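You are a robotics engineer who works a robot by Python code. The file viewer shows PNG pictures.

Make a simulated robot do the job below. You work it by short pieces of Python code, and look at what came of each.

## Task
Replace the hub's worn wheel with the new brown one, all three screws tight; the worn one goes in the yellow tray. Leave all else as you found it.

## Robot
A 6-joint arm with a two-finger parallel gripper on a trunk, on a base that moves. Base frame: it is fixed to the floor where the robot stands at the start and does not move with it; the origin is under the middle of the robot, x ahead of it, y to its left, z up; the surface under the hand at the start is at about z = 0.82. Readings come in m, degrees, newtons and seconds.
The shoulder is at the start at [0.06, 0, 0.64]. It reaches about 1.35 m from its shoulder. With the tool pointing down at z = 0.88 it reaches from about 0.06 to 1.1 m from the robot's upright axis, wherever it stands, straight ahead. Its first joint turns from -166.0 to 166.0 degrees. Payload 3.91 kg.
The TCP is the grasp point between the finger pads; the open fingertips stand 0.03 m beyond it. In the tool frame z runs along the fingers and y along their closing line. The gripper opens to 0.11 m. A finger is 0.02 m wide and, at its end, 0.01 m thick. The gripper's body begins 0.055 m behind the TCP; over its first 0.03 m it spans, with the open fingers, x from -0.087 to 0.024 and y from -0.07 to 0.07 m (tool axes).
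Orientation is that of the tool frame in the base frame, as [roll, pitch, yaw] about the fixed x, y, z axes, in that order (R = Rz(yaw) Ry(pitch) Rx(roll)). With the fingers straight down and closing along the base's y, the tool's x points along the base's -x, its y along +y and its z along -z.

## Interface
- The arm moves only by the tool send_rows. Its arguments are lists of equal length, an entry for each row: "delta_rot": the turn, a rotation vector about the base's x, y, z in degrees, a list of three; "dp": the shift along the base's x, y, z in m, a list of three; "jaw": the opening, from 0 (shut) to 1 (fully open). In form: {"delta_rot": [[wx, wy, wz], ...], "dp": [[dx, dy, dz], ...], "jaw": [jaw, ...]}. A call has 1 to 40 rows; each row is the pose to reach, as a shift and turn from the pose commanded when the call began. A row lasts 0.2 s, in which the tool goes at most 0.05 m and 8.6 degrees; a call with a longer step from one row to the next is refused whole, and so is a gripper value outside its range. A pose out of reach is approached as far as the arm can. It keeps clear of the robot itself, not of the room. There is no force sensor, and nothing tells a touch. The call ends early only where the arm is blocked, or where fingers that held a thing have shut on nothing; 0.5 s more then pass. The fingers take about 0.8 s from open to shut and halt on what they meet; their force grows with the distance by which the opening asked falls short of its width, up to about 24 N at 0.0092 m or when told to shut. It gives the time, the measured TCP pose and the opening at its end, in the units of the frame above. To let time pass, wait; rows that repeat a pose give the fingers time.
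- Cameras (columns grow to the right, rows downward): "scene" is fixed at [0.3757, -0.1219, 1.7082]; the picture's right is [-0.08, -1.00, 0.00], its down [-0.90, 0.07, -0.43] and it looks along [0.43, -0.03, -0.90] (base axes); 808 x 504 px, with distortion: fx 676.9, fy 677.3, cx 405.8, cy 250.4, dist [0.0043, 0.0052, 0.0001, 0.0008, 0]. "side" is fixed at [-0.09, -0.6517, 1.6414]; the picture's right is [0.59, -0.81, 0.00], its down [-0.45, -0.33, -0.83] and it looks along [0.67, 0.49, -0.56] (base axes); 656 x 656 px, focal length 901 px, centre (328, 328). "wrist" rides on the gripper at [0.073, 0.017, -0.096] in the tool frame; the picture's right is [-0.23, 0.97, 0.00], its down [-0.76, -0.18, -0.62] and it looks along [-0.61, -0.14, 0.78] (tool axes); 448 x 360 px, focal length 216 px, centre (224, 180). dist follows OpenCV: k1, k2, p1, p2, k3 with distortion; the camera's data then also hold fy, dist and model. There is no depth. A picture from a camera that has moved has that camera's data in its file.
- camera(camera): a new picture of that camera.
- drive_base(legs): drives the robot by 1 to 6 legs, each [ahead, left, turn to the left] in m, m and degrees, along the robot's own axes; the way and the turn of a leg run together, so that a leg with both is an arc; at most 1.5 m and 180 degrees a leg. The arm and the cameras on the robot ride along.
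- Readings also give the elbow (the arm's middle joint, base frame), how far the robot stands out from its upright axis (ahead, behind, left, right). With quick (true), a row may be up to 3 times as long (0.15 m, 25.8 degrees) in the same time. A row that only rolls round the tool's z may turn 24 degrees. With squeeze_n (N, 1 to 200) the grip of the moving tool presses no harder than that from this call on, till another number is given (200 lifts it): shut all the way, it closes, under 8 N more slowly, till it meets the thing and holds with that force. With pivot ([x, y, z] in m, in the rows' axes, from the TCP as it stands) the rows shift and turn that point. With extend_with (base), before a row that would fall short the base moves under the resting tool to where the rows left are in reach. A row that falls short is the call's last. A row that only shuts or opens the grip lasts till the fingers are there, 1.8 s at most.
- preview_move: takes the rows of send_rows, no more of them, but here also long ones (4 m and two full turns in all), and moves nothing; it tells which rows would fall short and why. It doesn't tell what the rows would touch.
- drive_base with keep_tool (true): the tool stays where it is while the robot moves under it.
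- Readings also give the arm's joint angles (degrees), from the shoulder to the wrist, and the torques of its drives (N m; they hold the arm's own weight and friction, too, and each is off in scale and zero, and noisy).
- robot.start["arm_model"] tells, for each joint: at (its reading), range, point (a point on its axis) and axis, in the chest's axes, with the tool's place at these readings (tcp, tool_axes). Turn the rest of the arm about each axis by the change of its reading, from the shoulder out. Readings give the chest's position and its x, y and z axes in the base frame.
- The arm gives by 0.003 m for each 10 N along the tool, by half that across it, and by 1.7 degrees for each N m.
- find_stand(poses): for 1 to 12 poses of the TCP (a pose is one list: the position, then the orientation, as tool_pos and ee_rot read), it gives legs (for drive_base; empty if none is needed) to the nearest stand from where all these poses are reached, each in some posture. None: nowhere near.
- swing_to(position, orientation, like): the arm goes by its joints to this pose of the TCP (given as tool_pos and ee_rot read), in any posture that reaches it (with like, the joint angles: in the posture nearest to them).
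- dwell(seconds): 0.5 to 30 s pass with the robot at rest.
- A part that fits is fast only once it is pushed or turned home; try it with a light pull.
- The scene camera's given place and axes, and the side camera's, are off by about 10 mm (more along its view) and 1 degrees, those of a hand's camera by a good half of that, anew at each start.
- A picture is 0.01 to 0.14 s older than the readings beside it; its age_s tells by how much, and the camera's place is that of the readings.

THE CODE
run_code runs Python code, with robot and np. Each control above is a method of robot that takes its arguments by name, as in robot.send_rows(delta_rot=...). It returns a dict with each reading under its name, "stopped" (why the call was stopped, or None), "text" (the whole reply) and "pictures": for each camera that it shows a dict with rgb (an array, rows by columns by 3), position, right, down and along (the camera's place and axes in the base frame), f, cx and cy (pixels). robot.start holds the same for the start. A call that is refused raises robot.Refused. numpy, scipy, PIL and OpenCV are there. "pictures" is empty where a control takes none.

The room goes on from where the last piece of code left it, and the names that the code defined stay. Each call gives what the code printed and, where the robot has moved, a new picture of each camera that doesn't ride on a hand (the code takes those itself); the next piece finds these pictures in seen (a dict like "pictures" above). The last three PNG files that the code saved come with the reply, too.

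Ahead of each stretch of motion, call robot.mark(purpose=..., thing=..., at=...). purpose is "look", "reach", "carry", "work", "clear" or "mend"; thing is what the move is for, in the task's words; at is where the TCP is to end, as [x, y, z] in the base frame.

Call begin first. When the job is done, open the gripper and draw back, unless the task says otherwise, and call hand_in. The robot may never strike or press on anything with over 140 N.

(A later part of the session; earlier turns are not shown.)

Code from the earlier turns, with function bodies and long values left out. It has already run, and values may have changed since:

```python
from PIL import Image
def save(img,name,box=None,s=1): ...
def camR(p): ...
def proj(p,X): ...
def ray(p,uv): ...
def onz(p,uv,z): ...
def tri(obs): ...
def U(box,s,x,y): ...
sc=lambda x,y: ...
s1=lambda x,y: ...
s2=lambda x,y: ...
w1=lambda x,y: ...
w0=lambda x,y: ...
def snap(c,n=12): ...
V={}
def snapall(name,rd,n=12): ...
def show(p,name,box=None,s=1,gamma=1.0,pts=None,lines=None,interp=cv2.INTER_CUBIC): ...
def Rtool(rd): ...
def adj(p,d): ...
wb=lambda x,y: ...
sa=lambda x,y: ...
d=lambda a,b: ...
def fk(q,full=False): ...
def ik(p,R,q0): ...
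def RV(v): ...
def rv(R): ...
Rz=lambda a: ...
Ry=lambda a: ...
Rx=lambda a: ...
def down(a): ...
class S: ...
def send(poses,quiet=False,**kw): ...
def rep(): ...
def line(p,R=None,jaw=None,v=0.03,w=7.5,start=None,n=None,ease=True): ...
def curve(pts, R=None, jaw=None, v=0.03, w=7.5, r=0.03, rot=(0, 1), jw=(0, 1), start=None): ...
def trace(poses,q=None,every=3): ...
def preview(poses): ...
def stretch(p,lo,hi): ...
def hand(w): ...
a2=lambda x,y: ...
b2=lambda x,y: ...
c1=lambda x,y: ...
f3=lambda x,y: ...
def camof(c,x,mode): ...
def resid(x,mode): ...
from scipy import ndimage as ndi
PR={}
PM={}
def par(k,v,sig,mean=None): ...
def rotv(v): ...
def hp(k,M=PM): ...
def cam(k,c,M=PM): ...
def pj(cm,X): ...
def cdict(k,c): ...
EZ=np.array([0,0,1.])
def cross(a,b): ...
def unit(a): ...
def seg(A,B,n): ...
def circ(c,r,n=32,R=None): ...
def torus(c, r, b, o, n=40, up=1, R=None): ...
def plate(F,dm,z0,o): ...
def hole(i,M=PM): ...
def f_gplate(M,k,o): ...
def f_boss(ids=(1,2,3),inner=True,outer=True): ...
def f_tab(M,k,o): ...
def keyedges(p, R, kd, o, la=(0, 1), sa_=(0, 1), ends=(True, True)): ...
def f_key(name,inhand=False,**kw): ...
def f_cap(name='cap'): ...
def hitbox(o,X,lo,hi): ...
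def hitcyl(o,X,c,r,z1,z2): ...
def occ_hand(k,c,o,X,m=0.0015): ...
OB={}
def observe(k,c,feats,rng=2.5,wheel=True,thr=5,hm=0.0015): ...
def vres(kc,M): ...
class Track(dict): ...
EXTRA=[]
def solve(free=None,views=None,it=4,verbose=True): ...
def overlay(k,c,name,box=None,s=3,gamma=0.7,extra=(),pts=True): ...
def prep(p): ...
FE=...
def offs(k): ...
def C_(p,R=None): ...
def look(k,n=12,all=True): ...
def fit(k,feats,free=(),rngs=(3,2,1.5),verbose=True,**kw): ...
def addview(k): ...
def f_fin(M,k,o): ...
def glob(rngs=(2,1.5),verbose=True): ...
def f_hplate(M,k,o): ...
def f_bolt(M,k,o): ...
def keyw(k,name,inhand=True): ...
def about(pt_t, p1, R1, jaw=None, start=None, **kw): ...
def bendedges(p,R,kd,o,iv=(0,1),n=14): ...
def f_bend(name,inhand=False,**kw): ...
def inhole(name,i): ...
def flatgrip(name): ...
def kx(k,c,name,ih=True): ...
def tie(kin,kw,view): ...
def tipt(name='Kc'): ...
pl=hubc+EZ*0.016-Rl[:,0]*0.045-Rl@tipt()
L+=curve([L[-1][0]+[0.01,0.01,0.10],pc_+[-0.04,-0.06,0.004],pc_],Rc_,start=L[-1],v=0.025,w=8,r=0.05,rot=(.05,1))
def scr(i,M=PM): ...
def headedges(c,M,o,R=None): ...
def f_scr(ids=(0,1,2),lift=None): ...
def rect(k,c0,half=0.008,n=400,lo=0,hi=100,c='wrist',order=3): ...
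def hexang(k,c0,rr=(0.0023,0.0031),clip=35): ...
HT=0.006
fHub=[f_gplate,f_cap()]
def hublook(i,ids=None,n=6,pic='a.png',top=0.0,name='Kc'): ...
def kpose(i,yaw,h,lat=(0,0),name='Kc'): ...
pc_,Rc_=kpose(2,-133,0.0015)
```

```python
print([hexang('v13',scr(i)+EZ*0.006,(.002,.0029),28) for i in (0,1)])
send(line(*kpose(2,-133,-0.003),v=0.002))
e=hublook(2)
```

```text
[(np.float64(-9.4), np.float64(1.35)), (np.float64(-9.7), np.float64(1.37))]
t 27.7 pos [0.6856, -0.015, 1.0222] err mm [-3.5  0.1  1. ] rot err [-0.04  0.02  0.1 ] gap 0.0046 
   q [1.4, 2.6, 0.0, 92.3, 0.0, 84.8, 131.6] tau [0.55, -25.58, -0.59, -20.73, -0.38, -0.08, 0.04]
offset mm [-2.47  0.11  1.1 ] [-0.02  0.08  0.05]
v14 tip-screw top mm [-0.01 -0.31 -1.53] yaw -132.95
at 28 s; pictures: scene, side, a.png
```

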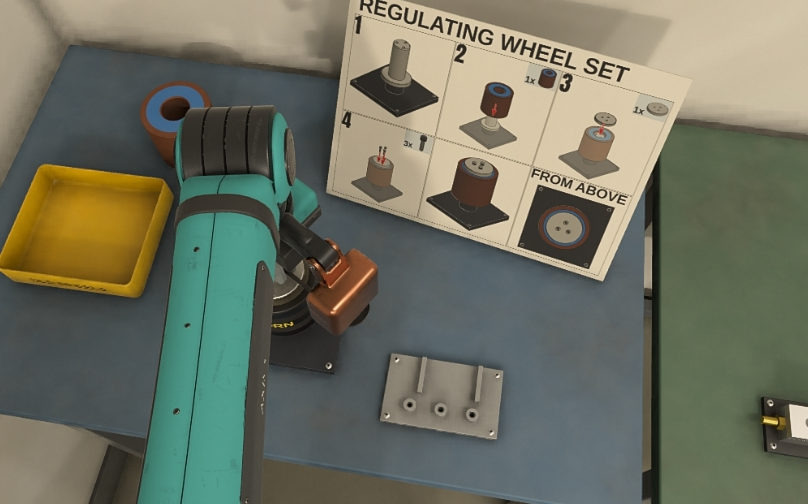

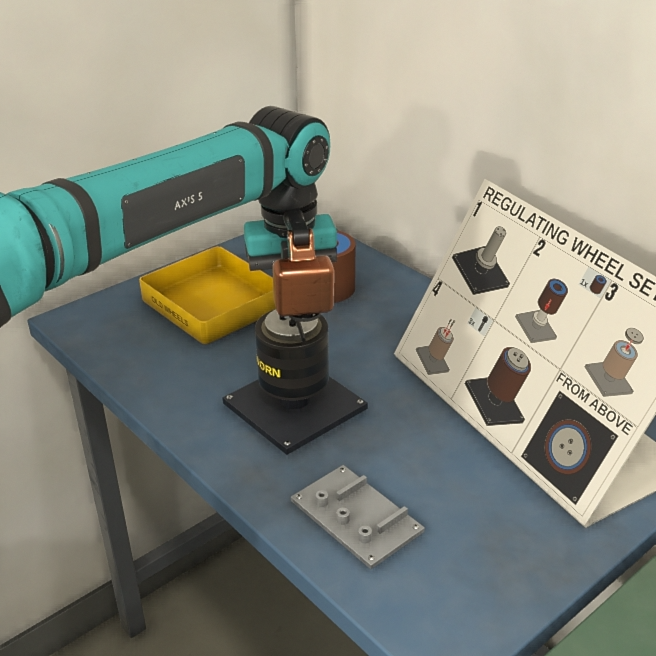

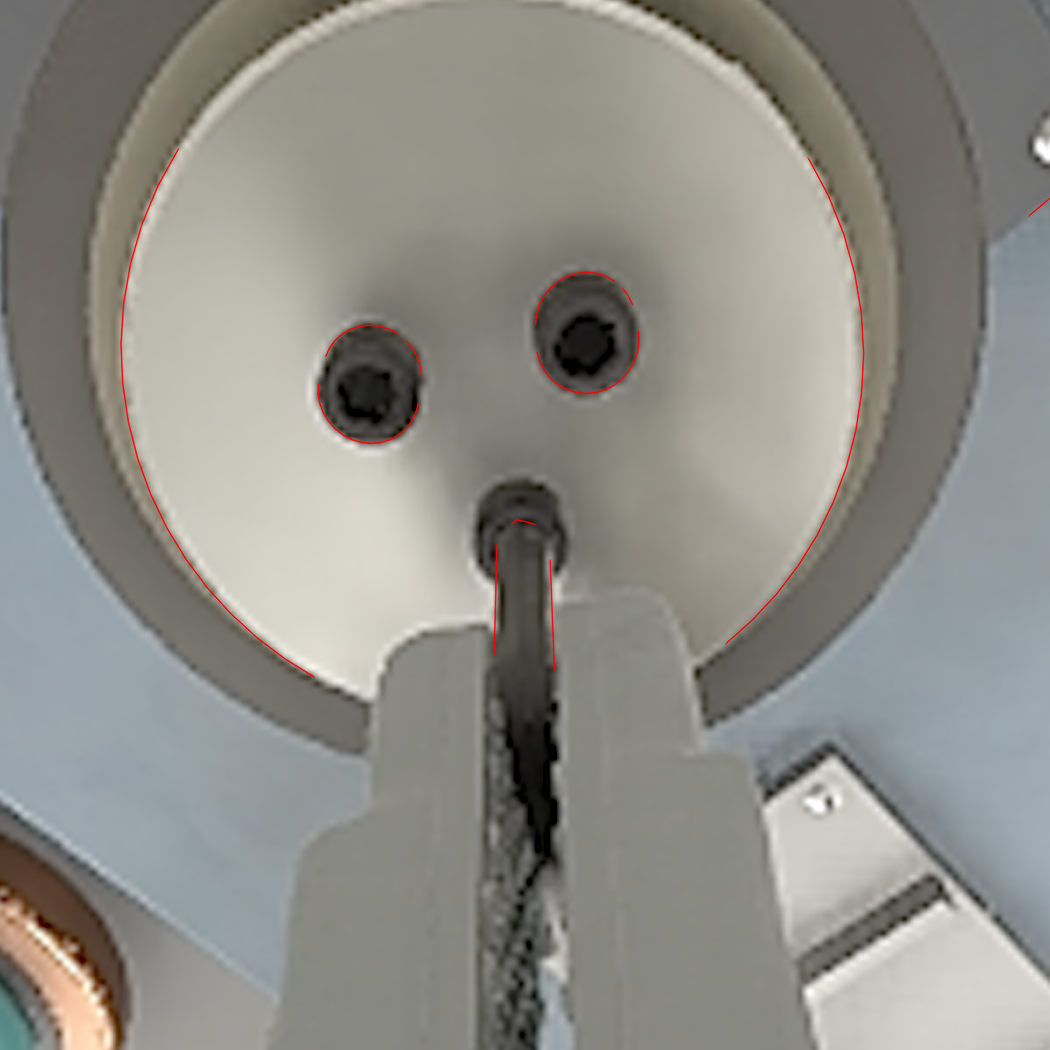

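```python
def turn(ang,dz=0.0,w=8.4,start=None,name='Kc',dxy=(0,0),tt=None):
    a,Ra,j=start if start is not None else (S.p,S.R,S.jaw); t=tipt(name) if tt is None else np.array(tt); c=a+Ra@t; n=max(1,int(np.ceil(abs(ang)/w))); ax=-Ra[:,2]; out=[]
    for s in np.arange(1,n+1)/n:
        R=RV(ax*ang*s)@Ra; out.append((c+np.array([dxy[0],dxy[1],dz])*s-R@t,R,j))
    return out
send(turn(8,-0.001,w=3))
e=hublook(2)
```

```text
t 28.7 pos [0.6877, -0.0163, 1.0201] err mm [-2.2 -0.5 -0.1] rot err [ 0.26  0.06 -0.1 ] gap 0.0046 
   q [1.5, 2.7, 0.0, 92.3, 0.1, 84.7, 123.6] tau [1.17, -27.14, -0.72, -22.06, -0.67, -0.72, 0.04]
offset mm [-2.38  0.02  0.8 ] [ 0.26  0.11 -0.14]
v15 tip-screw top mm [ 0.07 -0.19 -2.8 ] yaw -125.14
at 29 s; pictures: scene, side, a.png
```

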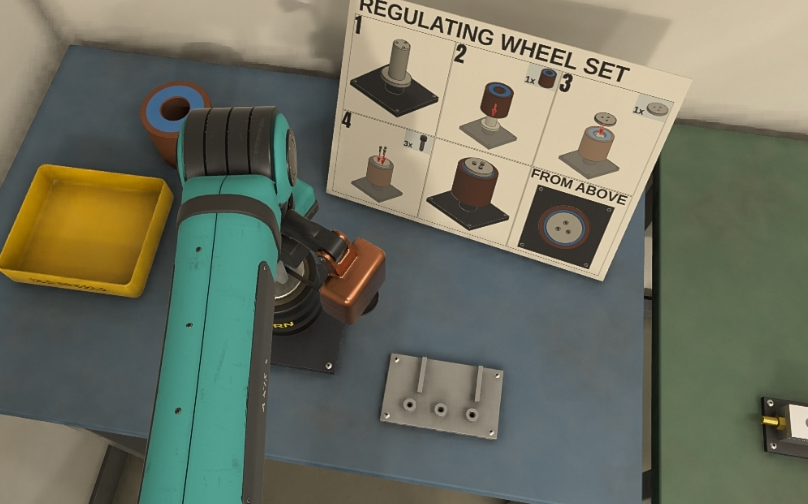

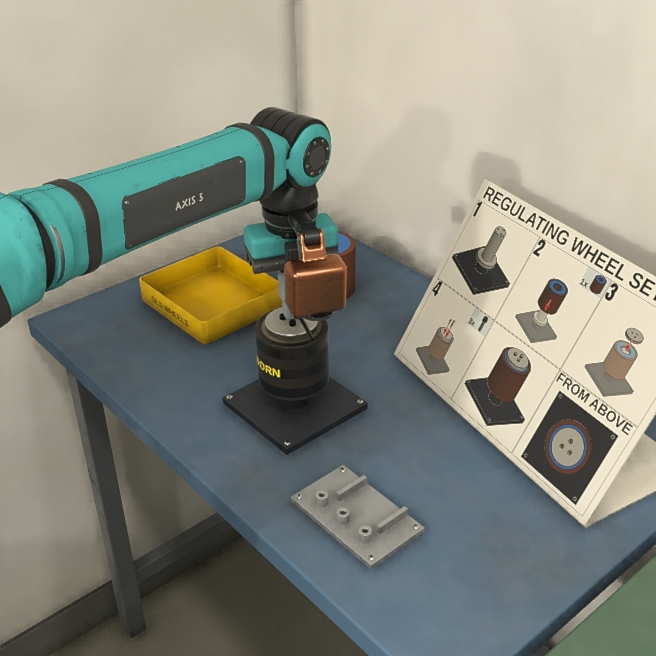

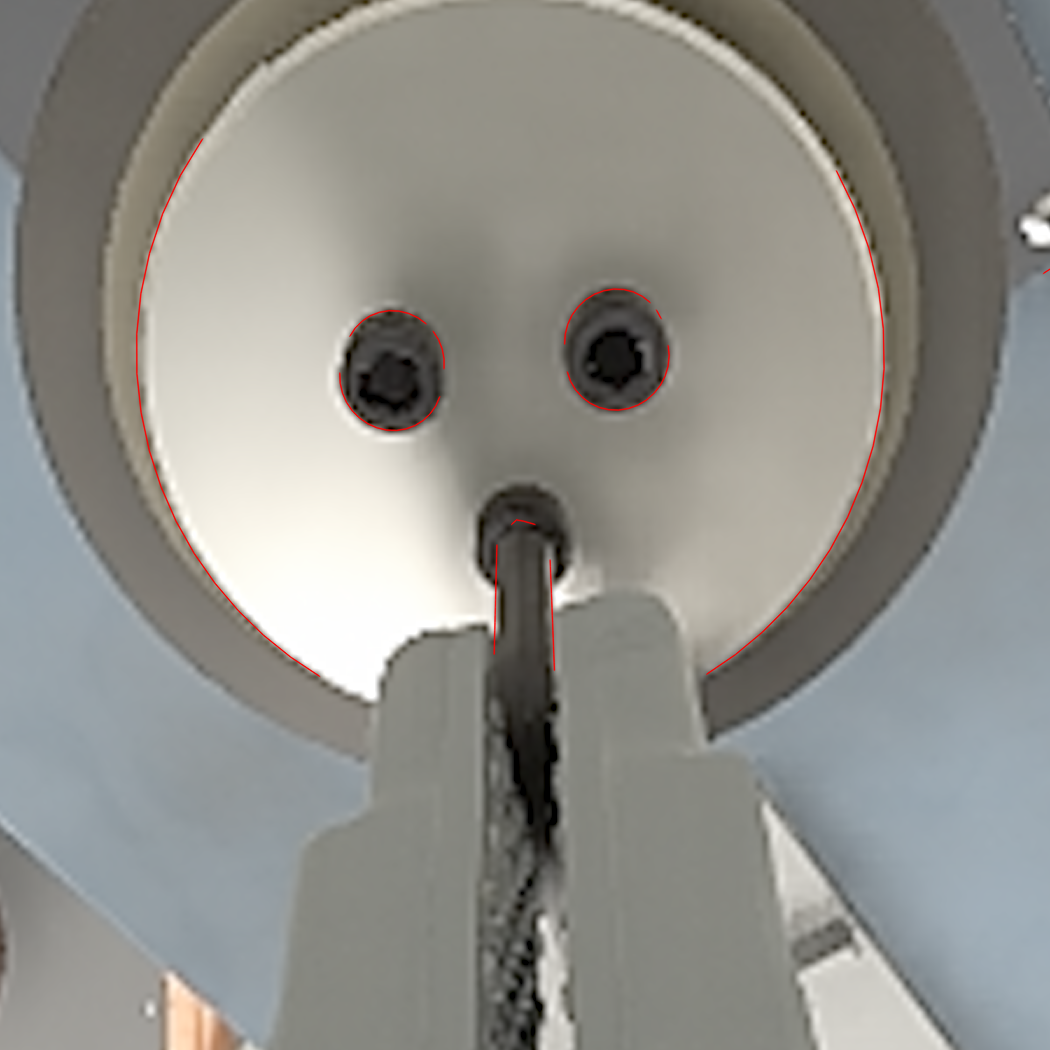

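```python
send(turn(5,-0.0012,w=2.5))
e=hublook(2)
```

```text
t 29.4 pos [0.6889, -0.0142, 1.0222] err mm [-1.6  1.9  3.2] rot err [-0.23  0.61 -0.2 ] gap 0.0046 
   q [1.3, 3.0, 0.0, 91.9, -0.3, 85.3, 118.9] tau [0.13, -24.52, -0.24, -21.27, -0.06, -1.31, 0.02]
offset mm [-1.85  0.57  2.52] [-0.24  0.64 -0.29]
v16 tip-screw top mm [ 0.18 -0.06 -2.37] yaw -120.29
at 29 s; pictures: scene, side, a.png
```

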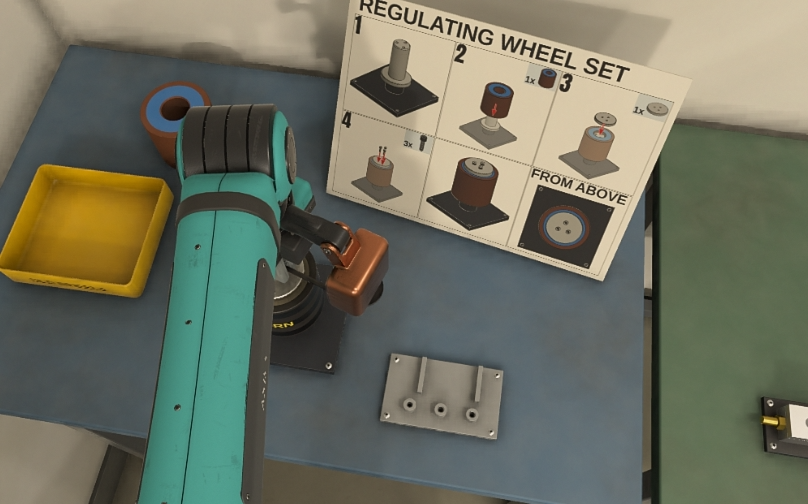

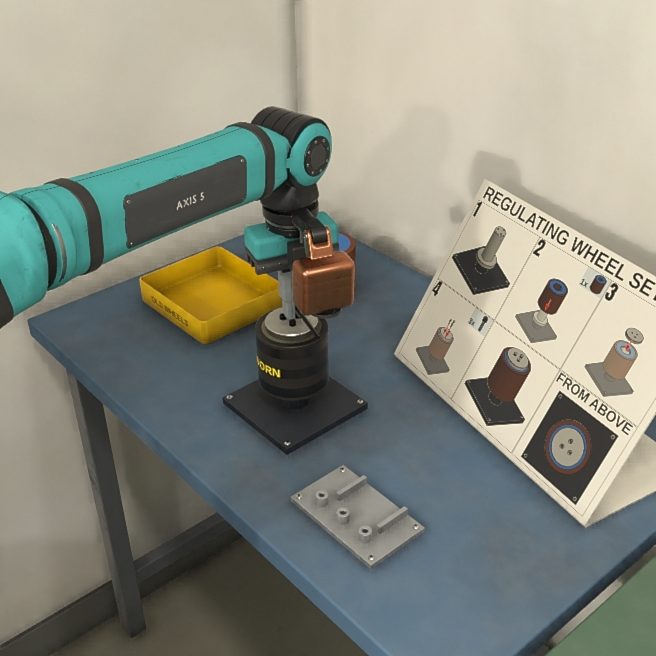

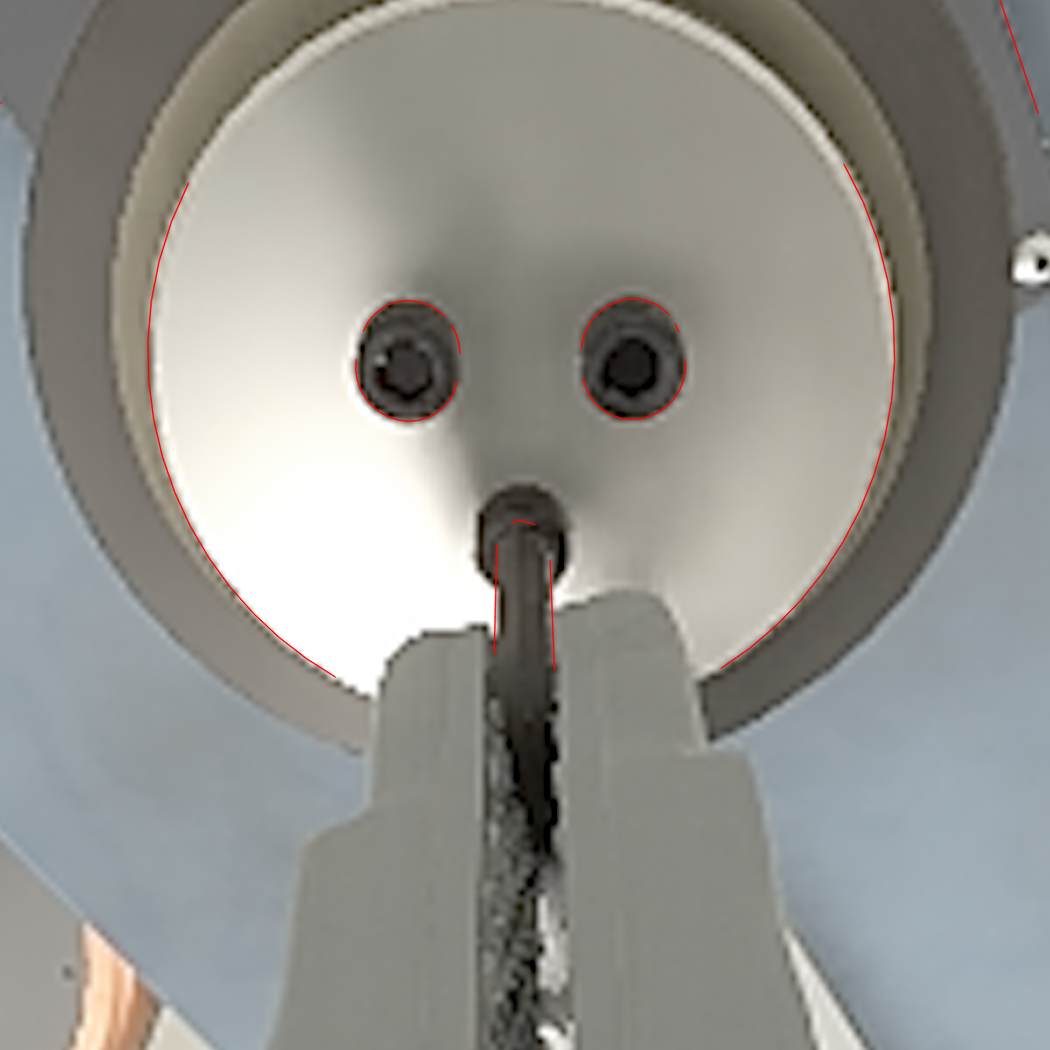

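```python
send(turn(8,0.0005,w=4))
e=hublook(2)
```

```text
t 30.2 pos [0.6896, -0.0182, 1.021] err mm [-1.9 -1.6  1.5] rot err [0.06 0.33 0.1 ] gap 0.0046 
   q [1.5, 3.0, 0.0, 91.9, 0.1, 84.9, 110.3] tau [2.31, -24.97, -0.04, -20.44, -0.71, -0.97, 0.02]
offset mm [-1.91  0.03  1.64] [0.22 0.37 0.09]
v17 tip-screw top mm [ 0.3  -0.19 -2.67] yaw -111.91
at 30 s; pictures: scene, side, a.png
```

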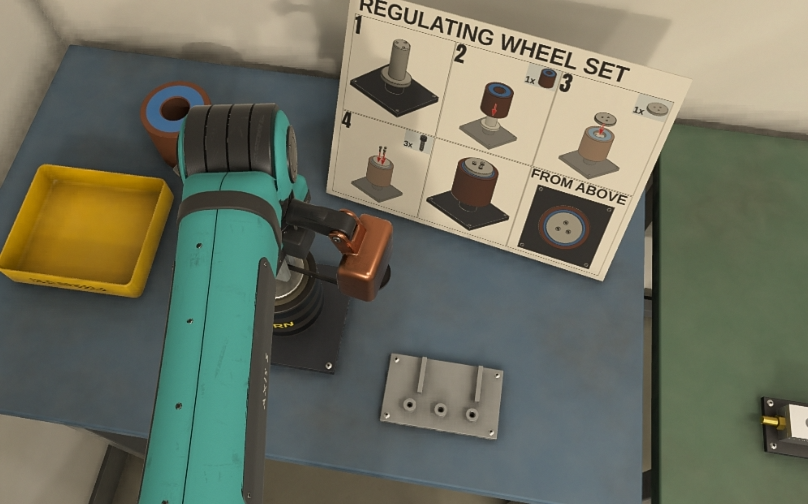

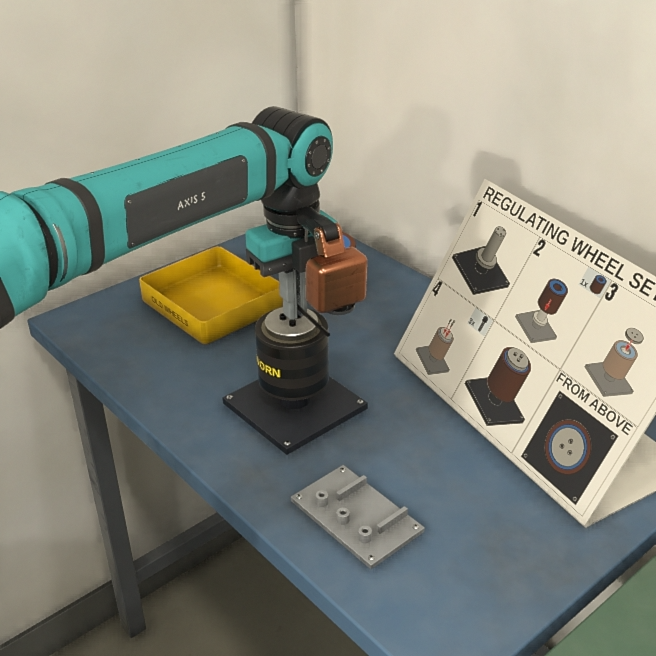

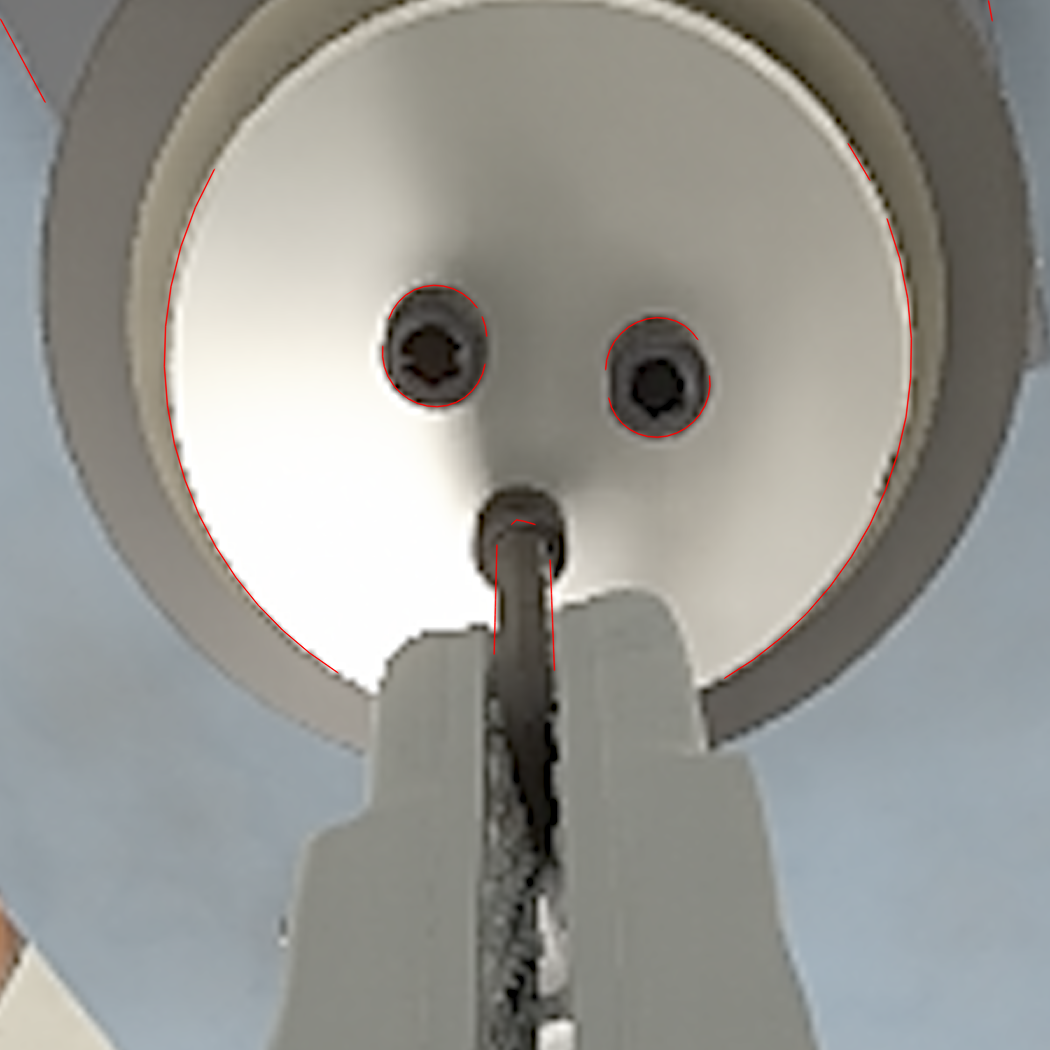

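```python
for a in (16,24):
    send(turn(a,0.0001))
    e=hublook(2)
    if abs(S.rd['joint torques'][6])>0.25 or S.rd['finger_gap']>0.0052: break
```

```text
t 31.0 pos [0.6918, -0.0153, 1.02] err mm [-1.9  1.9  0.3] rot err [-0.18  0.25 -0.  ] gap 0.0046 
   q [1.4, 3.2, 0.0, 91.8, -0.3, 84.8, 94.6] tau [0.58, -25.25, -0.64, -21.71, -0.13, -1.14, 0.02]
offset mm [-1.72  0.62  0.75] [-0.24  0.42 -0.01]
v18 tip-screw top mm [ 0.45  0.01 -3.51] yaw -96.01
t 32.0 pos [0.6952, -0.0162, 1.0196] err mm [-1.8  0.6 -0.2] rot err [-0.08  0.2   0.2 ] gap 0.0046 
   q [1.4, 3.4, 0.0, 91.6, -0.1, 84.7, 70.4] tau [1.25, -25.5, -0.77, -20.19, -0.31, -0.44, -0.01]
offset mm [-2.03  0.4   0.26] [-0.05  0.27  0.12]
v19 tip-screw top mm [ 0.25 -0.06 -3.86] yaw -71.88
at 32 s; pictures: scene, side, a.png
```

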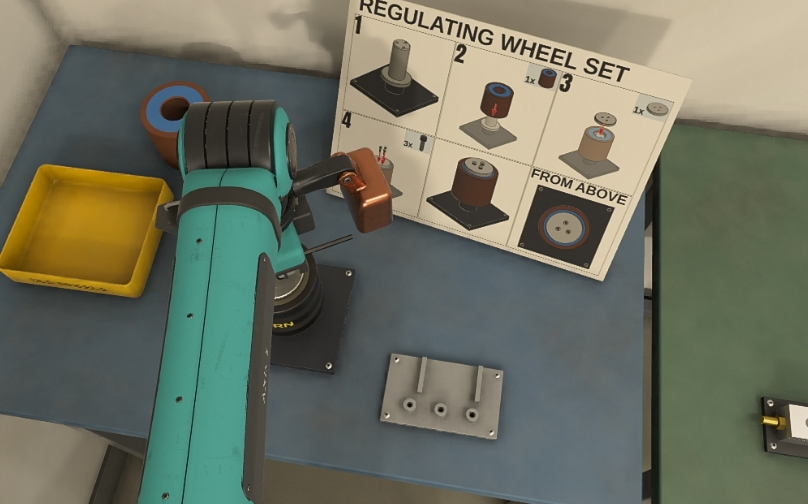

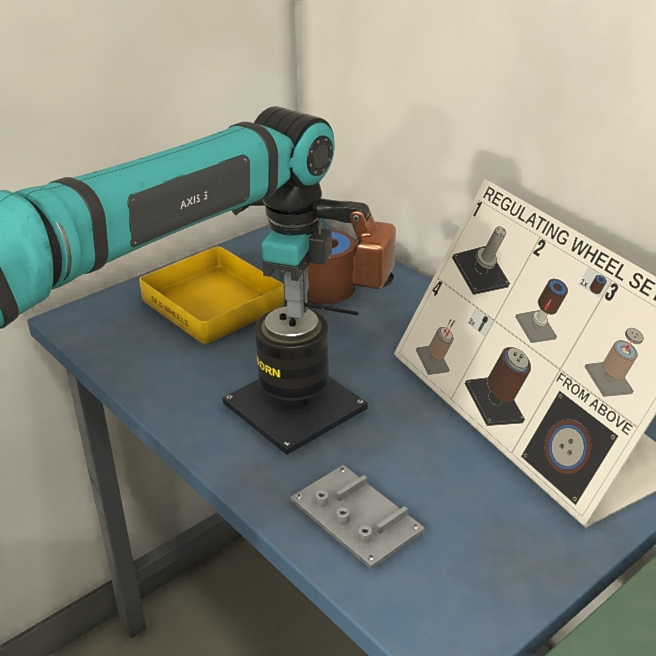

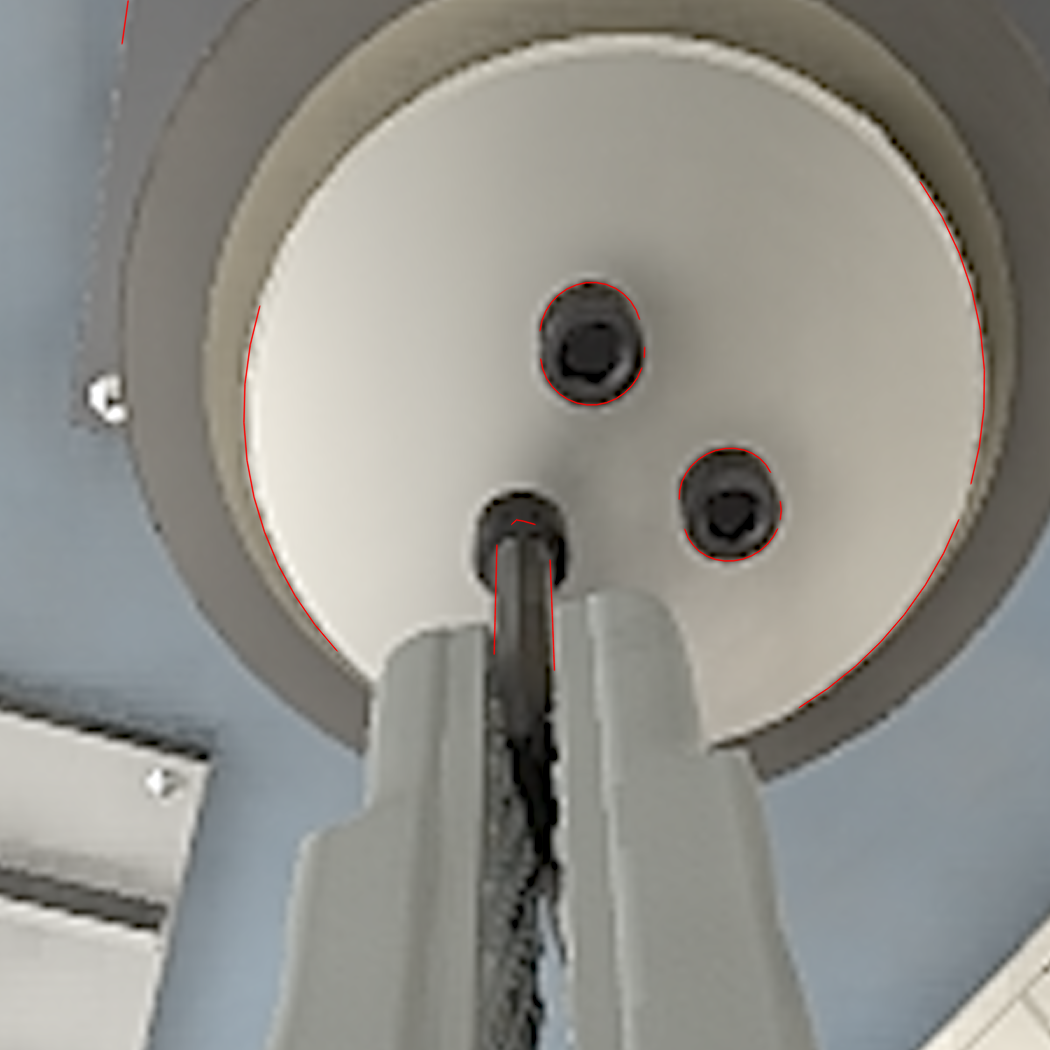

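```python
def lift_of(k,i,guess=0.0,key=True):
    par('lift',guess,0.01)
    def f(M,k_,o):
        (X,m,w),(Y,n,w2)=headedges(scr(i,M)+EZ*M['lift'][0],M,o)
        u=unit((o-scr(i,M))[:2]); c=(unit((Y-scr(i,M))[:,:2])@u)
        return [(Y,n&(c>0.3)&((c<0.75)|(guess<0.0025)),1)]+([] if key else [(X,m,1)])
    keep=OB[k,'wrist']
    for rng in (2,1.2):
        observe(k,'wrist',[f],rng); solve(['lift'],[(k,'wrist')],verbose=False)
    OB[k,'wrist']=keep; return PM['lift'][0]
print([round(lift_of('v%d'%n,2)*1000,2) for n in range(13,20)])
for a in (59,59):
    send(turn(a,0.0003))
    e=hublook(2); print('lift',lift_of(S.k,2)*1000)
    if abs(S.rd['joint torques'][6])>0.25 or S.rd['finger_gap']>0.0052 or S.dp[2]>0.002: break
```

```text
[np.float64(-0.39), np.float64(-0.31), np.float64(-0.52), np.float64(-0.46), np.float64(-0.27), np.float64(-0.36), np.float64(-0.16)]
t 34.1 pos [0.7002, -0.0109, 1.0209] err mm [-2.1  0.1  0.8] rot err [ 0.24  0.28 -0.2 ] gap 0.0046 
   q [1.1, 4.0, 0.0, 90.8, 0.2, 85.1, 12.0] tau [2.04, -28.56, -0.58, -24.68, -0.51, -1.64, 0.0]
offset mm [-1.67 -0.07  0.93] [ 0.27  0.52 -0.22]
v20 tip-screw top mm [ 0.43 -0.22 -2.82] yaw -13.22
lift -0.10283210533136952
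t 36.1 pos [0.6991, -0.0029, 1.0208] err mm [-1.   0.6  0.4] rot err [ 0.3   0.24 -0.2 ] gap 0.0046 
   q [0.4, 3.8, 0.0, 91.1, 0.3, 85.0, -46.2] tau [1.18, -30.22, -0.52, -22.67, -0.32, -0.73, 0.0]
offset mm [-1.63  0.26  0.65] [ 0.27  0.37 -0.28]
v21 tip-screw top mm [ 0.56  0.1  -2.86] yaw 45.72
lift -0.6216684658011704
at 36 s; pictures: scene, side, a.png
```

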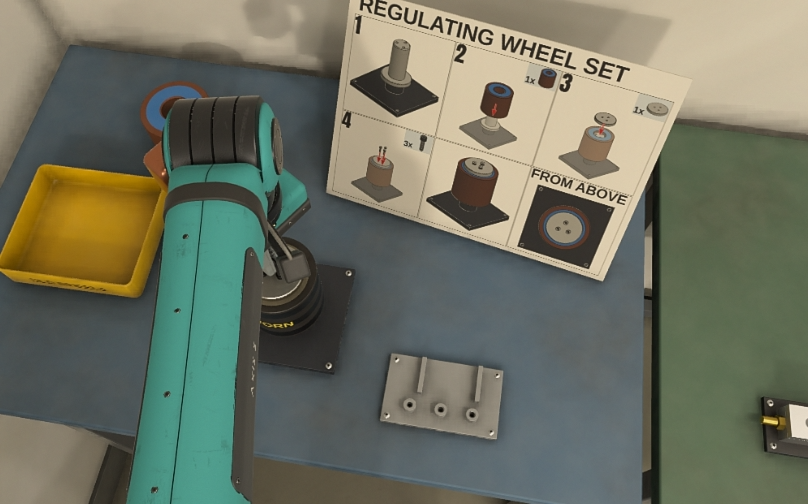

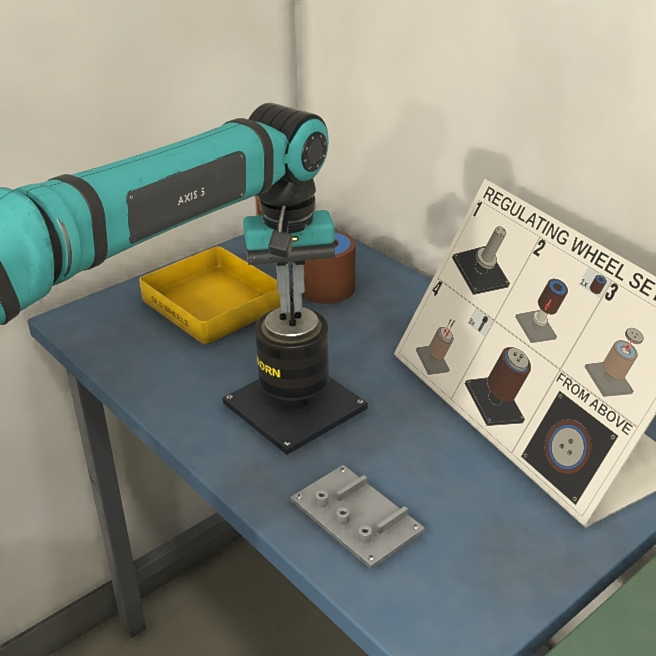

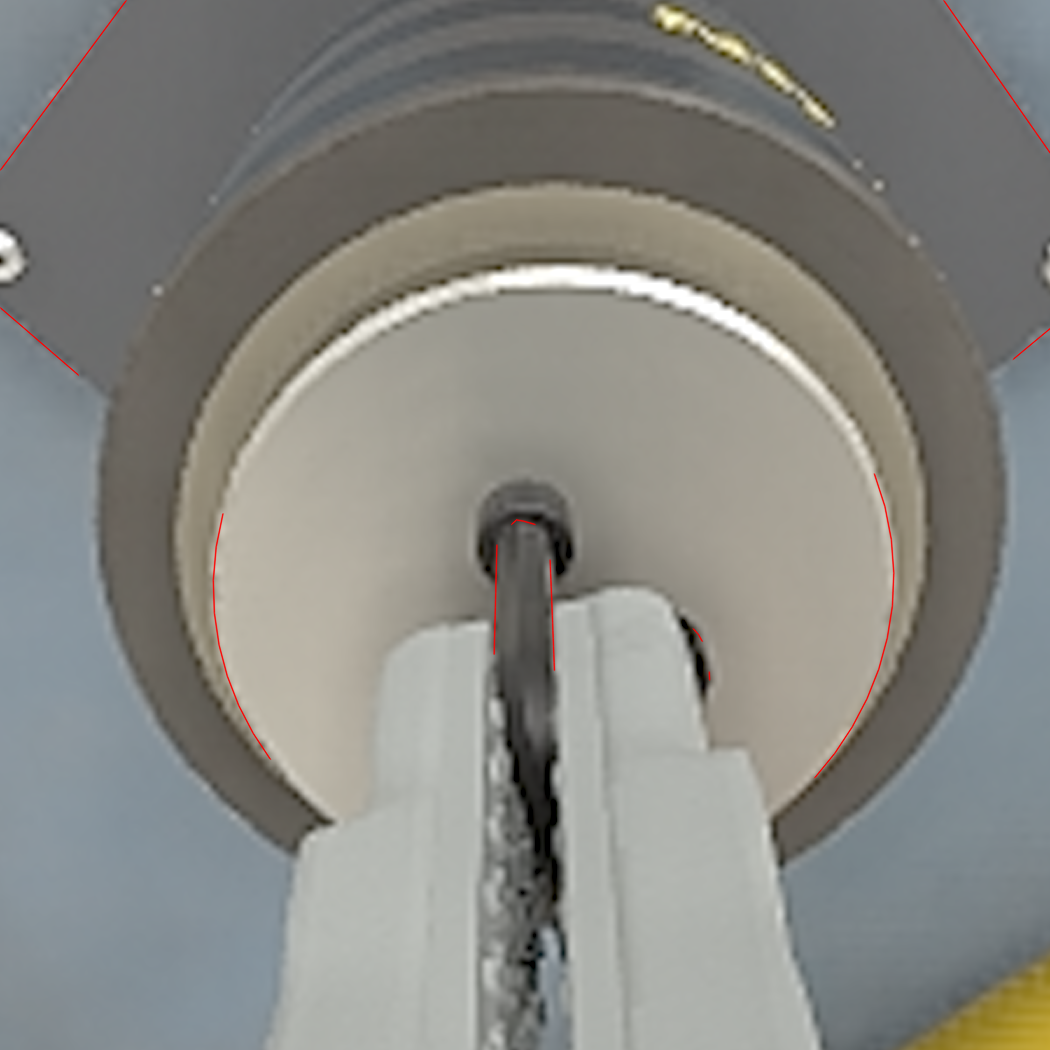

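```python
sd=snap('side',30)
a=show(V['v0']['side'],None,(275,305,310,335),18); b=show(sd,None,(275,305,310,335),18)
Image.fromarray(np.hstack([a,b])).save('a.png')
for im in (V['v0']['side'],V['v10']['side'],V['v12']['side'],sd):
    g=im['img'].mean(2); print(np.round(g[322:332,291:294].mean(1)/g[330:332,291:294].mean(),3))
def strip(ks,box=(208,108,242,146),s=9,lo=0,hi=110,name='b.png',per=5):
    ims=[show(stretch(V[k]['wrist'],lo,hi),None,box,s) for k in ks]
    while len(ims)%per: ims.append(ims[0]*0)
    Image.fromarray(np.vstack([np.hstack(ims[i:i+per]) for i in range(0,len(ims),per)])).save(name)
strip(['v%d'%n for n in range(12,22)],box=(208,112,242,178),s=8)
```

```text
[0.219 0.292 0.17  0.148 0.531 1.06  1.023 1.007 1.011 0.989]
[1.006 1.007 1.009 1.006 1.007 1.006 1.003 1.003 1.001 0.999]
[0.217 0.243 0.132 0.126 0.535 1.075 1.043 1.015 1.006 0.994]
[0.394 0.313 0.224 0.253 0.717 1.096 1.092 1.033 1.022 0.978]
at 36 s; pictures: a.png, b.png
```

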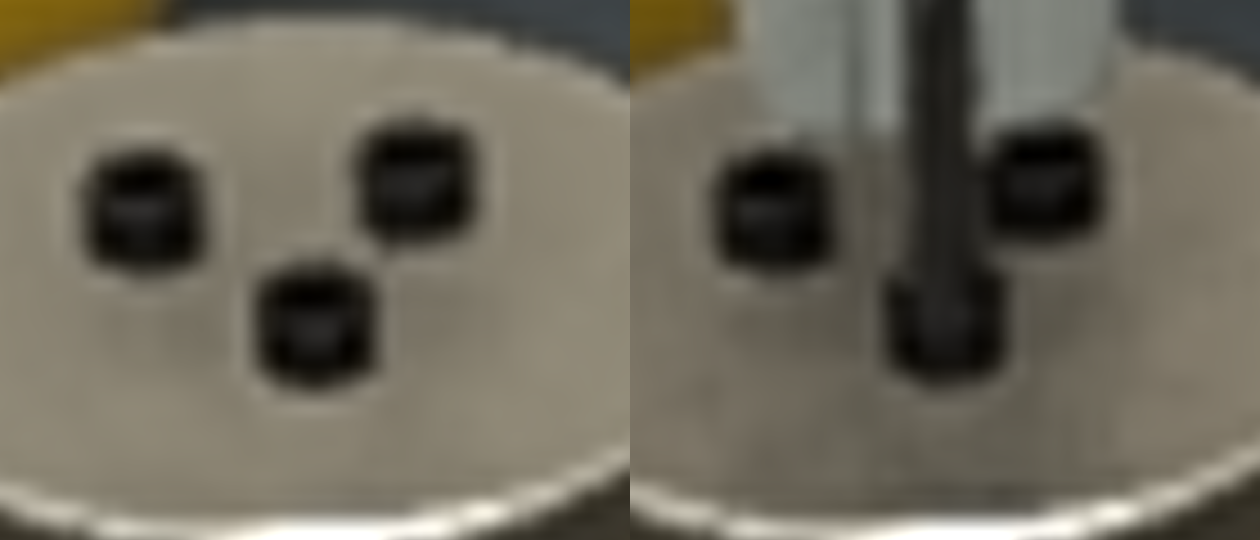

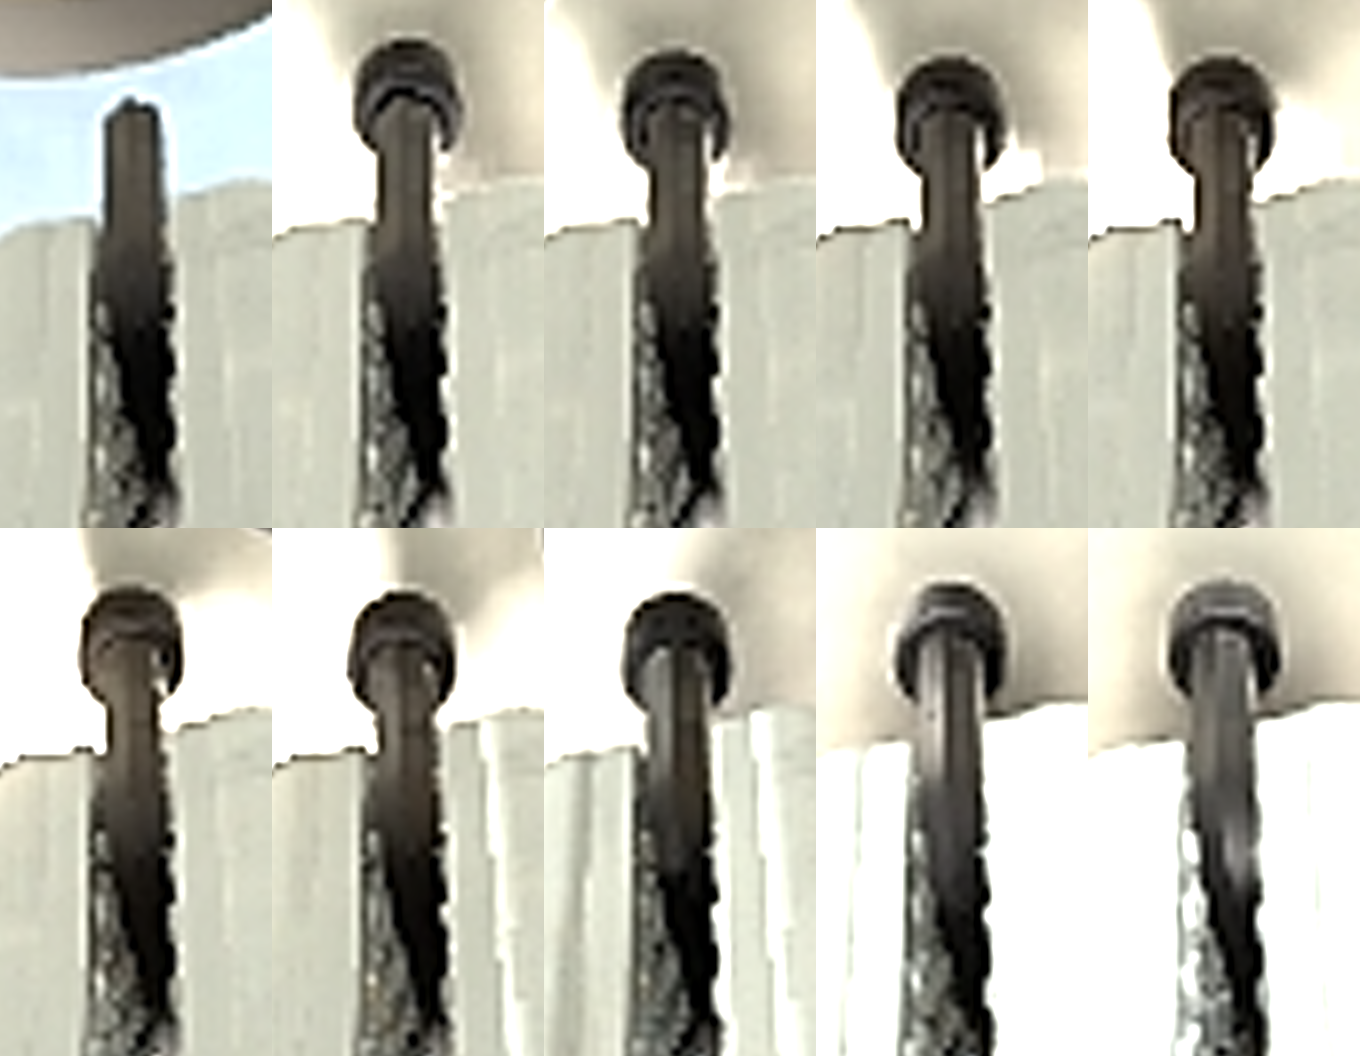

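```python
def cyaw(): return np.degrees(np.arctan2(-S.R[1,0],-S.R[0,0]))
print(cyaw()); L=turn(164-cyaw(),0.0002); t=preview(L); print(t)
if t.startswith('every'):
    send(L); e=hublook(2); print('lift',lift_of(S.k,2)*1000); print(S.rd['text'])
```

```text
45.99993422313245
every row is in reach
t 39.5 pos [0.6834, -0.0085, 1.0216] err mm [-3.5 -1.5  1.1] rot err [0.02 0.23 0.1 ] gap 0.0046 
   q [0.6, 2.4, 0.0, 92.5, 0.1, 84.8, -164.7] tau [0.05, -27.06, -0.7, -22.05, -0.05, -0.69, -0.02]
offset mm [-2.55  0.4   1.59] [0.13 0.12 0.07]
v22 tip-screw top mm [-0.13  0.11 -1.75] yaw 164.07
lift 0.2293754700978694
clock: 39.5
tool_pos: [0.6834, -0.0085, 1.0216]
ee_rot: [180.0, 0.0, -15.9]
finger_gap: 0.0046
joint angles: [0.6, 2.4, 0.0, 92.5, 0.1, 84.8, -164.7]
joint torques: [0.05, -27.06, -0.7, -22.05, -0.05, -0.69, -0.02]
elbow: [0.1316, -0.0008, 1.2281]
joints allow a turn about the tool's z of: [330.0, 0.0]
robot x, y, heading: [0.0017, 0.0015, 0.2]
stands out: [0.777, 0.305, 0.305, 0.305]
chest position: [0.0625, 0.0002, 0.6391]
chest axes: [[1.0, -0.0001, -0.003], [0.0001, 1.0, 0.0], [0.003, 0.0, 1.0]]
at 40 s; pictures: scene, side, a.png
```

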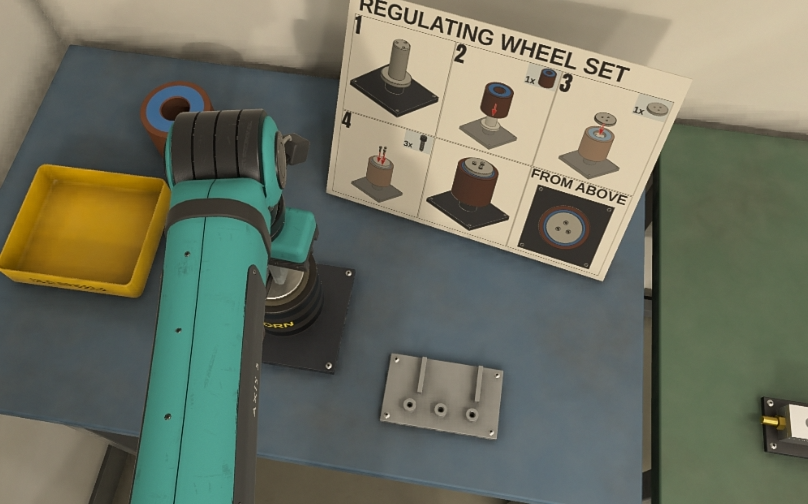

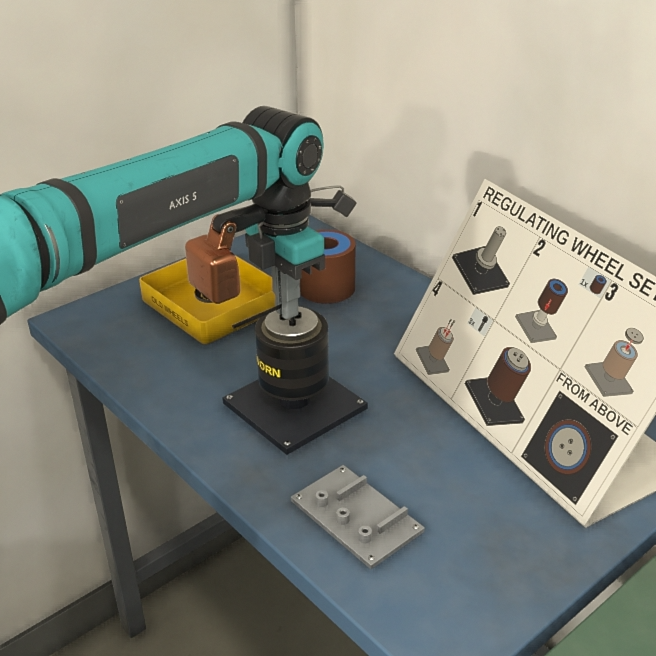

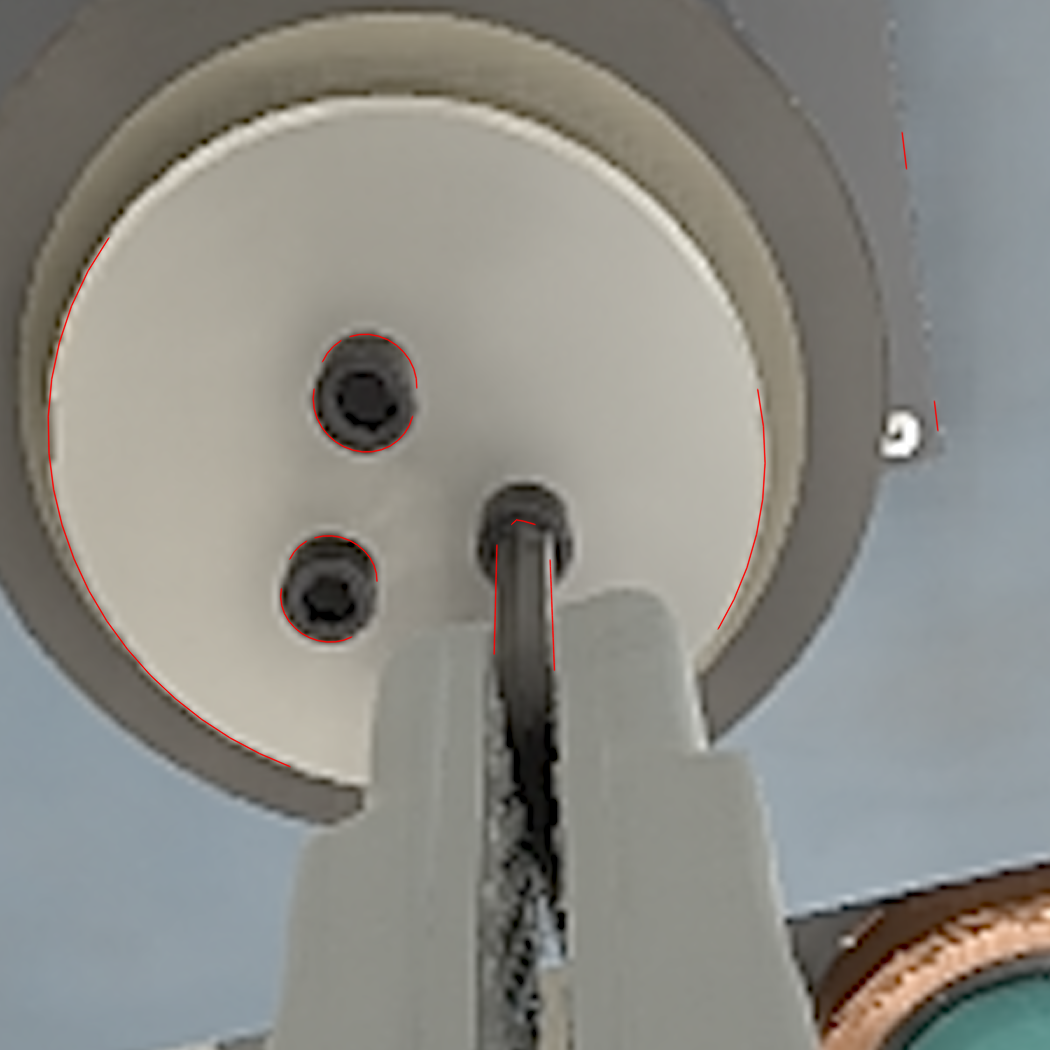

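```python
par('wo',[0.7004,0,0.960,0.0402,0.05,0.001],[.001,.001,.003,.001,.001,.0005])
def f_wheel(name,label=True):
    def f(M,k,o):
        c=M[name]; X,m=torus(c[:3],c[4],c[5],o,72); Y=circ(c[:3],c[3],72); cp=PM['cap']
        vis=lambda Z:~hitcyl(o,Z,cp,0.0378,c[2],cp[2]) if V[k].get('cap',True) else np.ones(len(Z),bool)
        return [(X,m&vis(X),1),(Y,vis(Y)&label,1)]
    return f
fWo=f_wheel('wo'); fHub=[f_gplate,f_cap(),fWo]
hv=['v%d'%n for n in range(12,23)]
for k in hv+['v0']: FE[k,'wrist'].append(fWo)
for rng in (3,2):
    for k in hv: observe(k,'wrist',FE[k,'wrist'],rng)
    solve(['wo'],[(k,'wrist') for k in hv],verbose=False)
glob((1.5,),verbose=['wrist','cap','G','Kc','sc','z0','wo','gp','H','boss'])
for k in hv:
    p,R=hp(k); print(k,np.round((p+R@tipt()-scr(2)-EZ*HT)*1000,2),'tip off',np.round((p+R@tipt()-V[k]['cmd'][0]-V[k]['cmd'][1]@tipt())*1000,2),round(lift_of(k,2)*1000,2))
overlay('v21','wrist','a.png',(120,20,330,220),5)
```

```text
n 6795 med px 0.10291485387432163
wrist [-2.09  0.33  3.39  6.17 -2.54  2.19] +- [0.06 0.17 0.25 0.61 0.49 0.52]
z0 [819.89] +- [0.28]
H [ 572.12 -196.77 -229.11] +- [0.17 0.14 0.77]
boss [-22.1    0.03  39.99  22.45   7.89   3.33   1.32] +- [0.08 0.05 0.04 0.24 0.03 0.02 0.07]
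G [ 700.33   -0.1  -226.41] +- [0.14 0.15 1.28]
gp [74.87 75.02 11.36  0.72] +- [0.08 0.07 0.34 0.33]
cap [700.12  -0.15 970.09  35.96   1.57] +- [0.11 0.12 0.27 0.05 0.18]
Kc [    8.15     0.03    14.79  1208.89 -1210.32  1211.09] +- [0.39 0.15 0.6  5.15 6.57 7.82]
sc [11.99  1.47  4.74  5.95  0.44] +- [0.03 1.96 0.02 0.09 0.16]
wo [700.03  -0.17 960.11  41.03  50.07   1.7 ] +- [0.11 0.12 0.28 0.06 0.08 0.22]
v12 [-13.92 -29.81   9.59] tip off [-2.81  0.08 -0.4 ] -0.28
v13 [-0.14  0.14  1.6 ] tip off [-2.93  0.26 -0.38] -0.11
v14 [-0.08 -0.28 -1.37] tip off [-2.93 -0.03  1.2 ] 0.07
v15 [ 0.03 -0.14 -2.62] tip off [-2.8   0.09  0.96] -0.22
v16 [ 0.1  -0.1  -2.48] tip off [-2.73  0.13  2.3 ] -0.24
v17 [ 0.26 -0.19 -2.66] tip off [-2.56  0.03  1.62] -0.08
v18 [ 0.4  -0.07 -3.6 ] tip off [-2.39  0.14  0.58] -0.12
v19 [ 0.19 -0.01 -3.71] tip off [-2.56  0.21  0.37] -0.03
v20 [ 0.61 -0.29 -3.18] tip off [-2.07 -0.02  0.59] 0.13
v21 [ 0.7   0.32 -2.95] tip off [-1.99  0.7   0.52] 0.02
v22 [-0.28  0.21 -1.88] tip off [-3.15  0.56  1.4 ] 0.69
at 40 s; pictures: a.png
```

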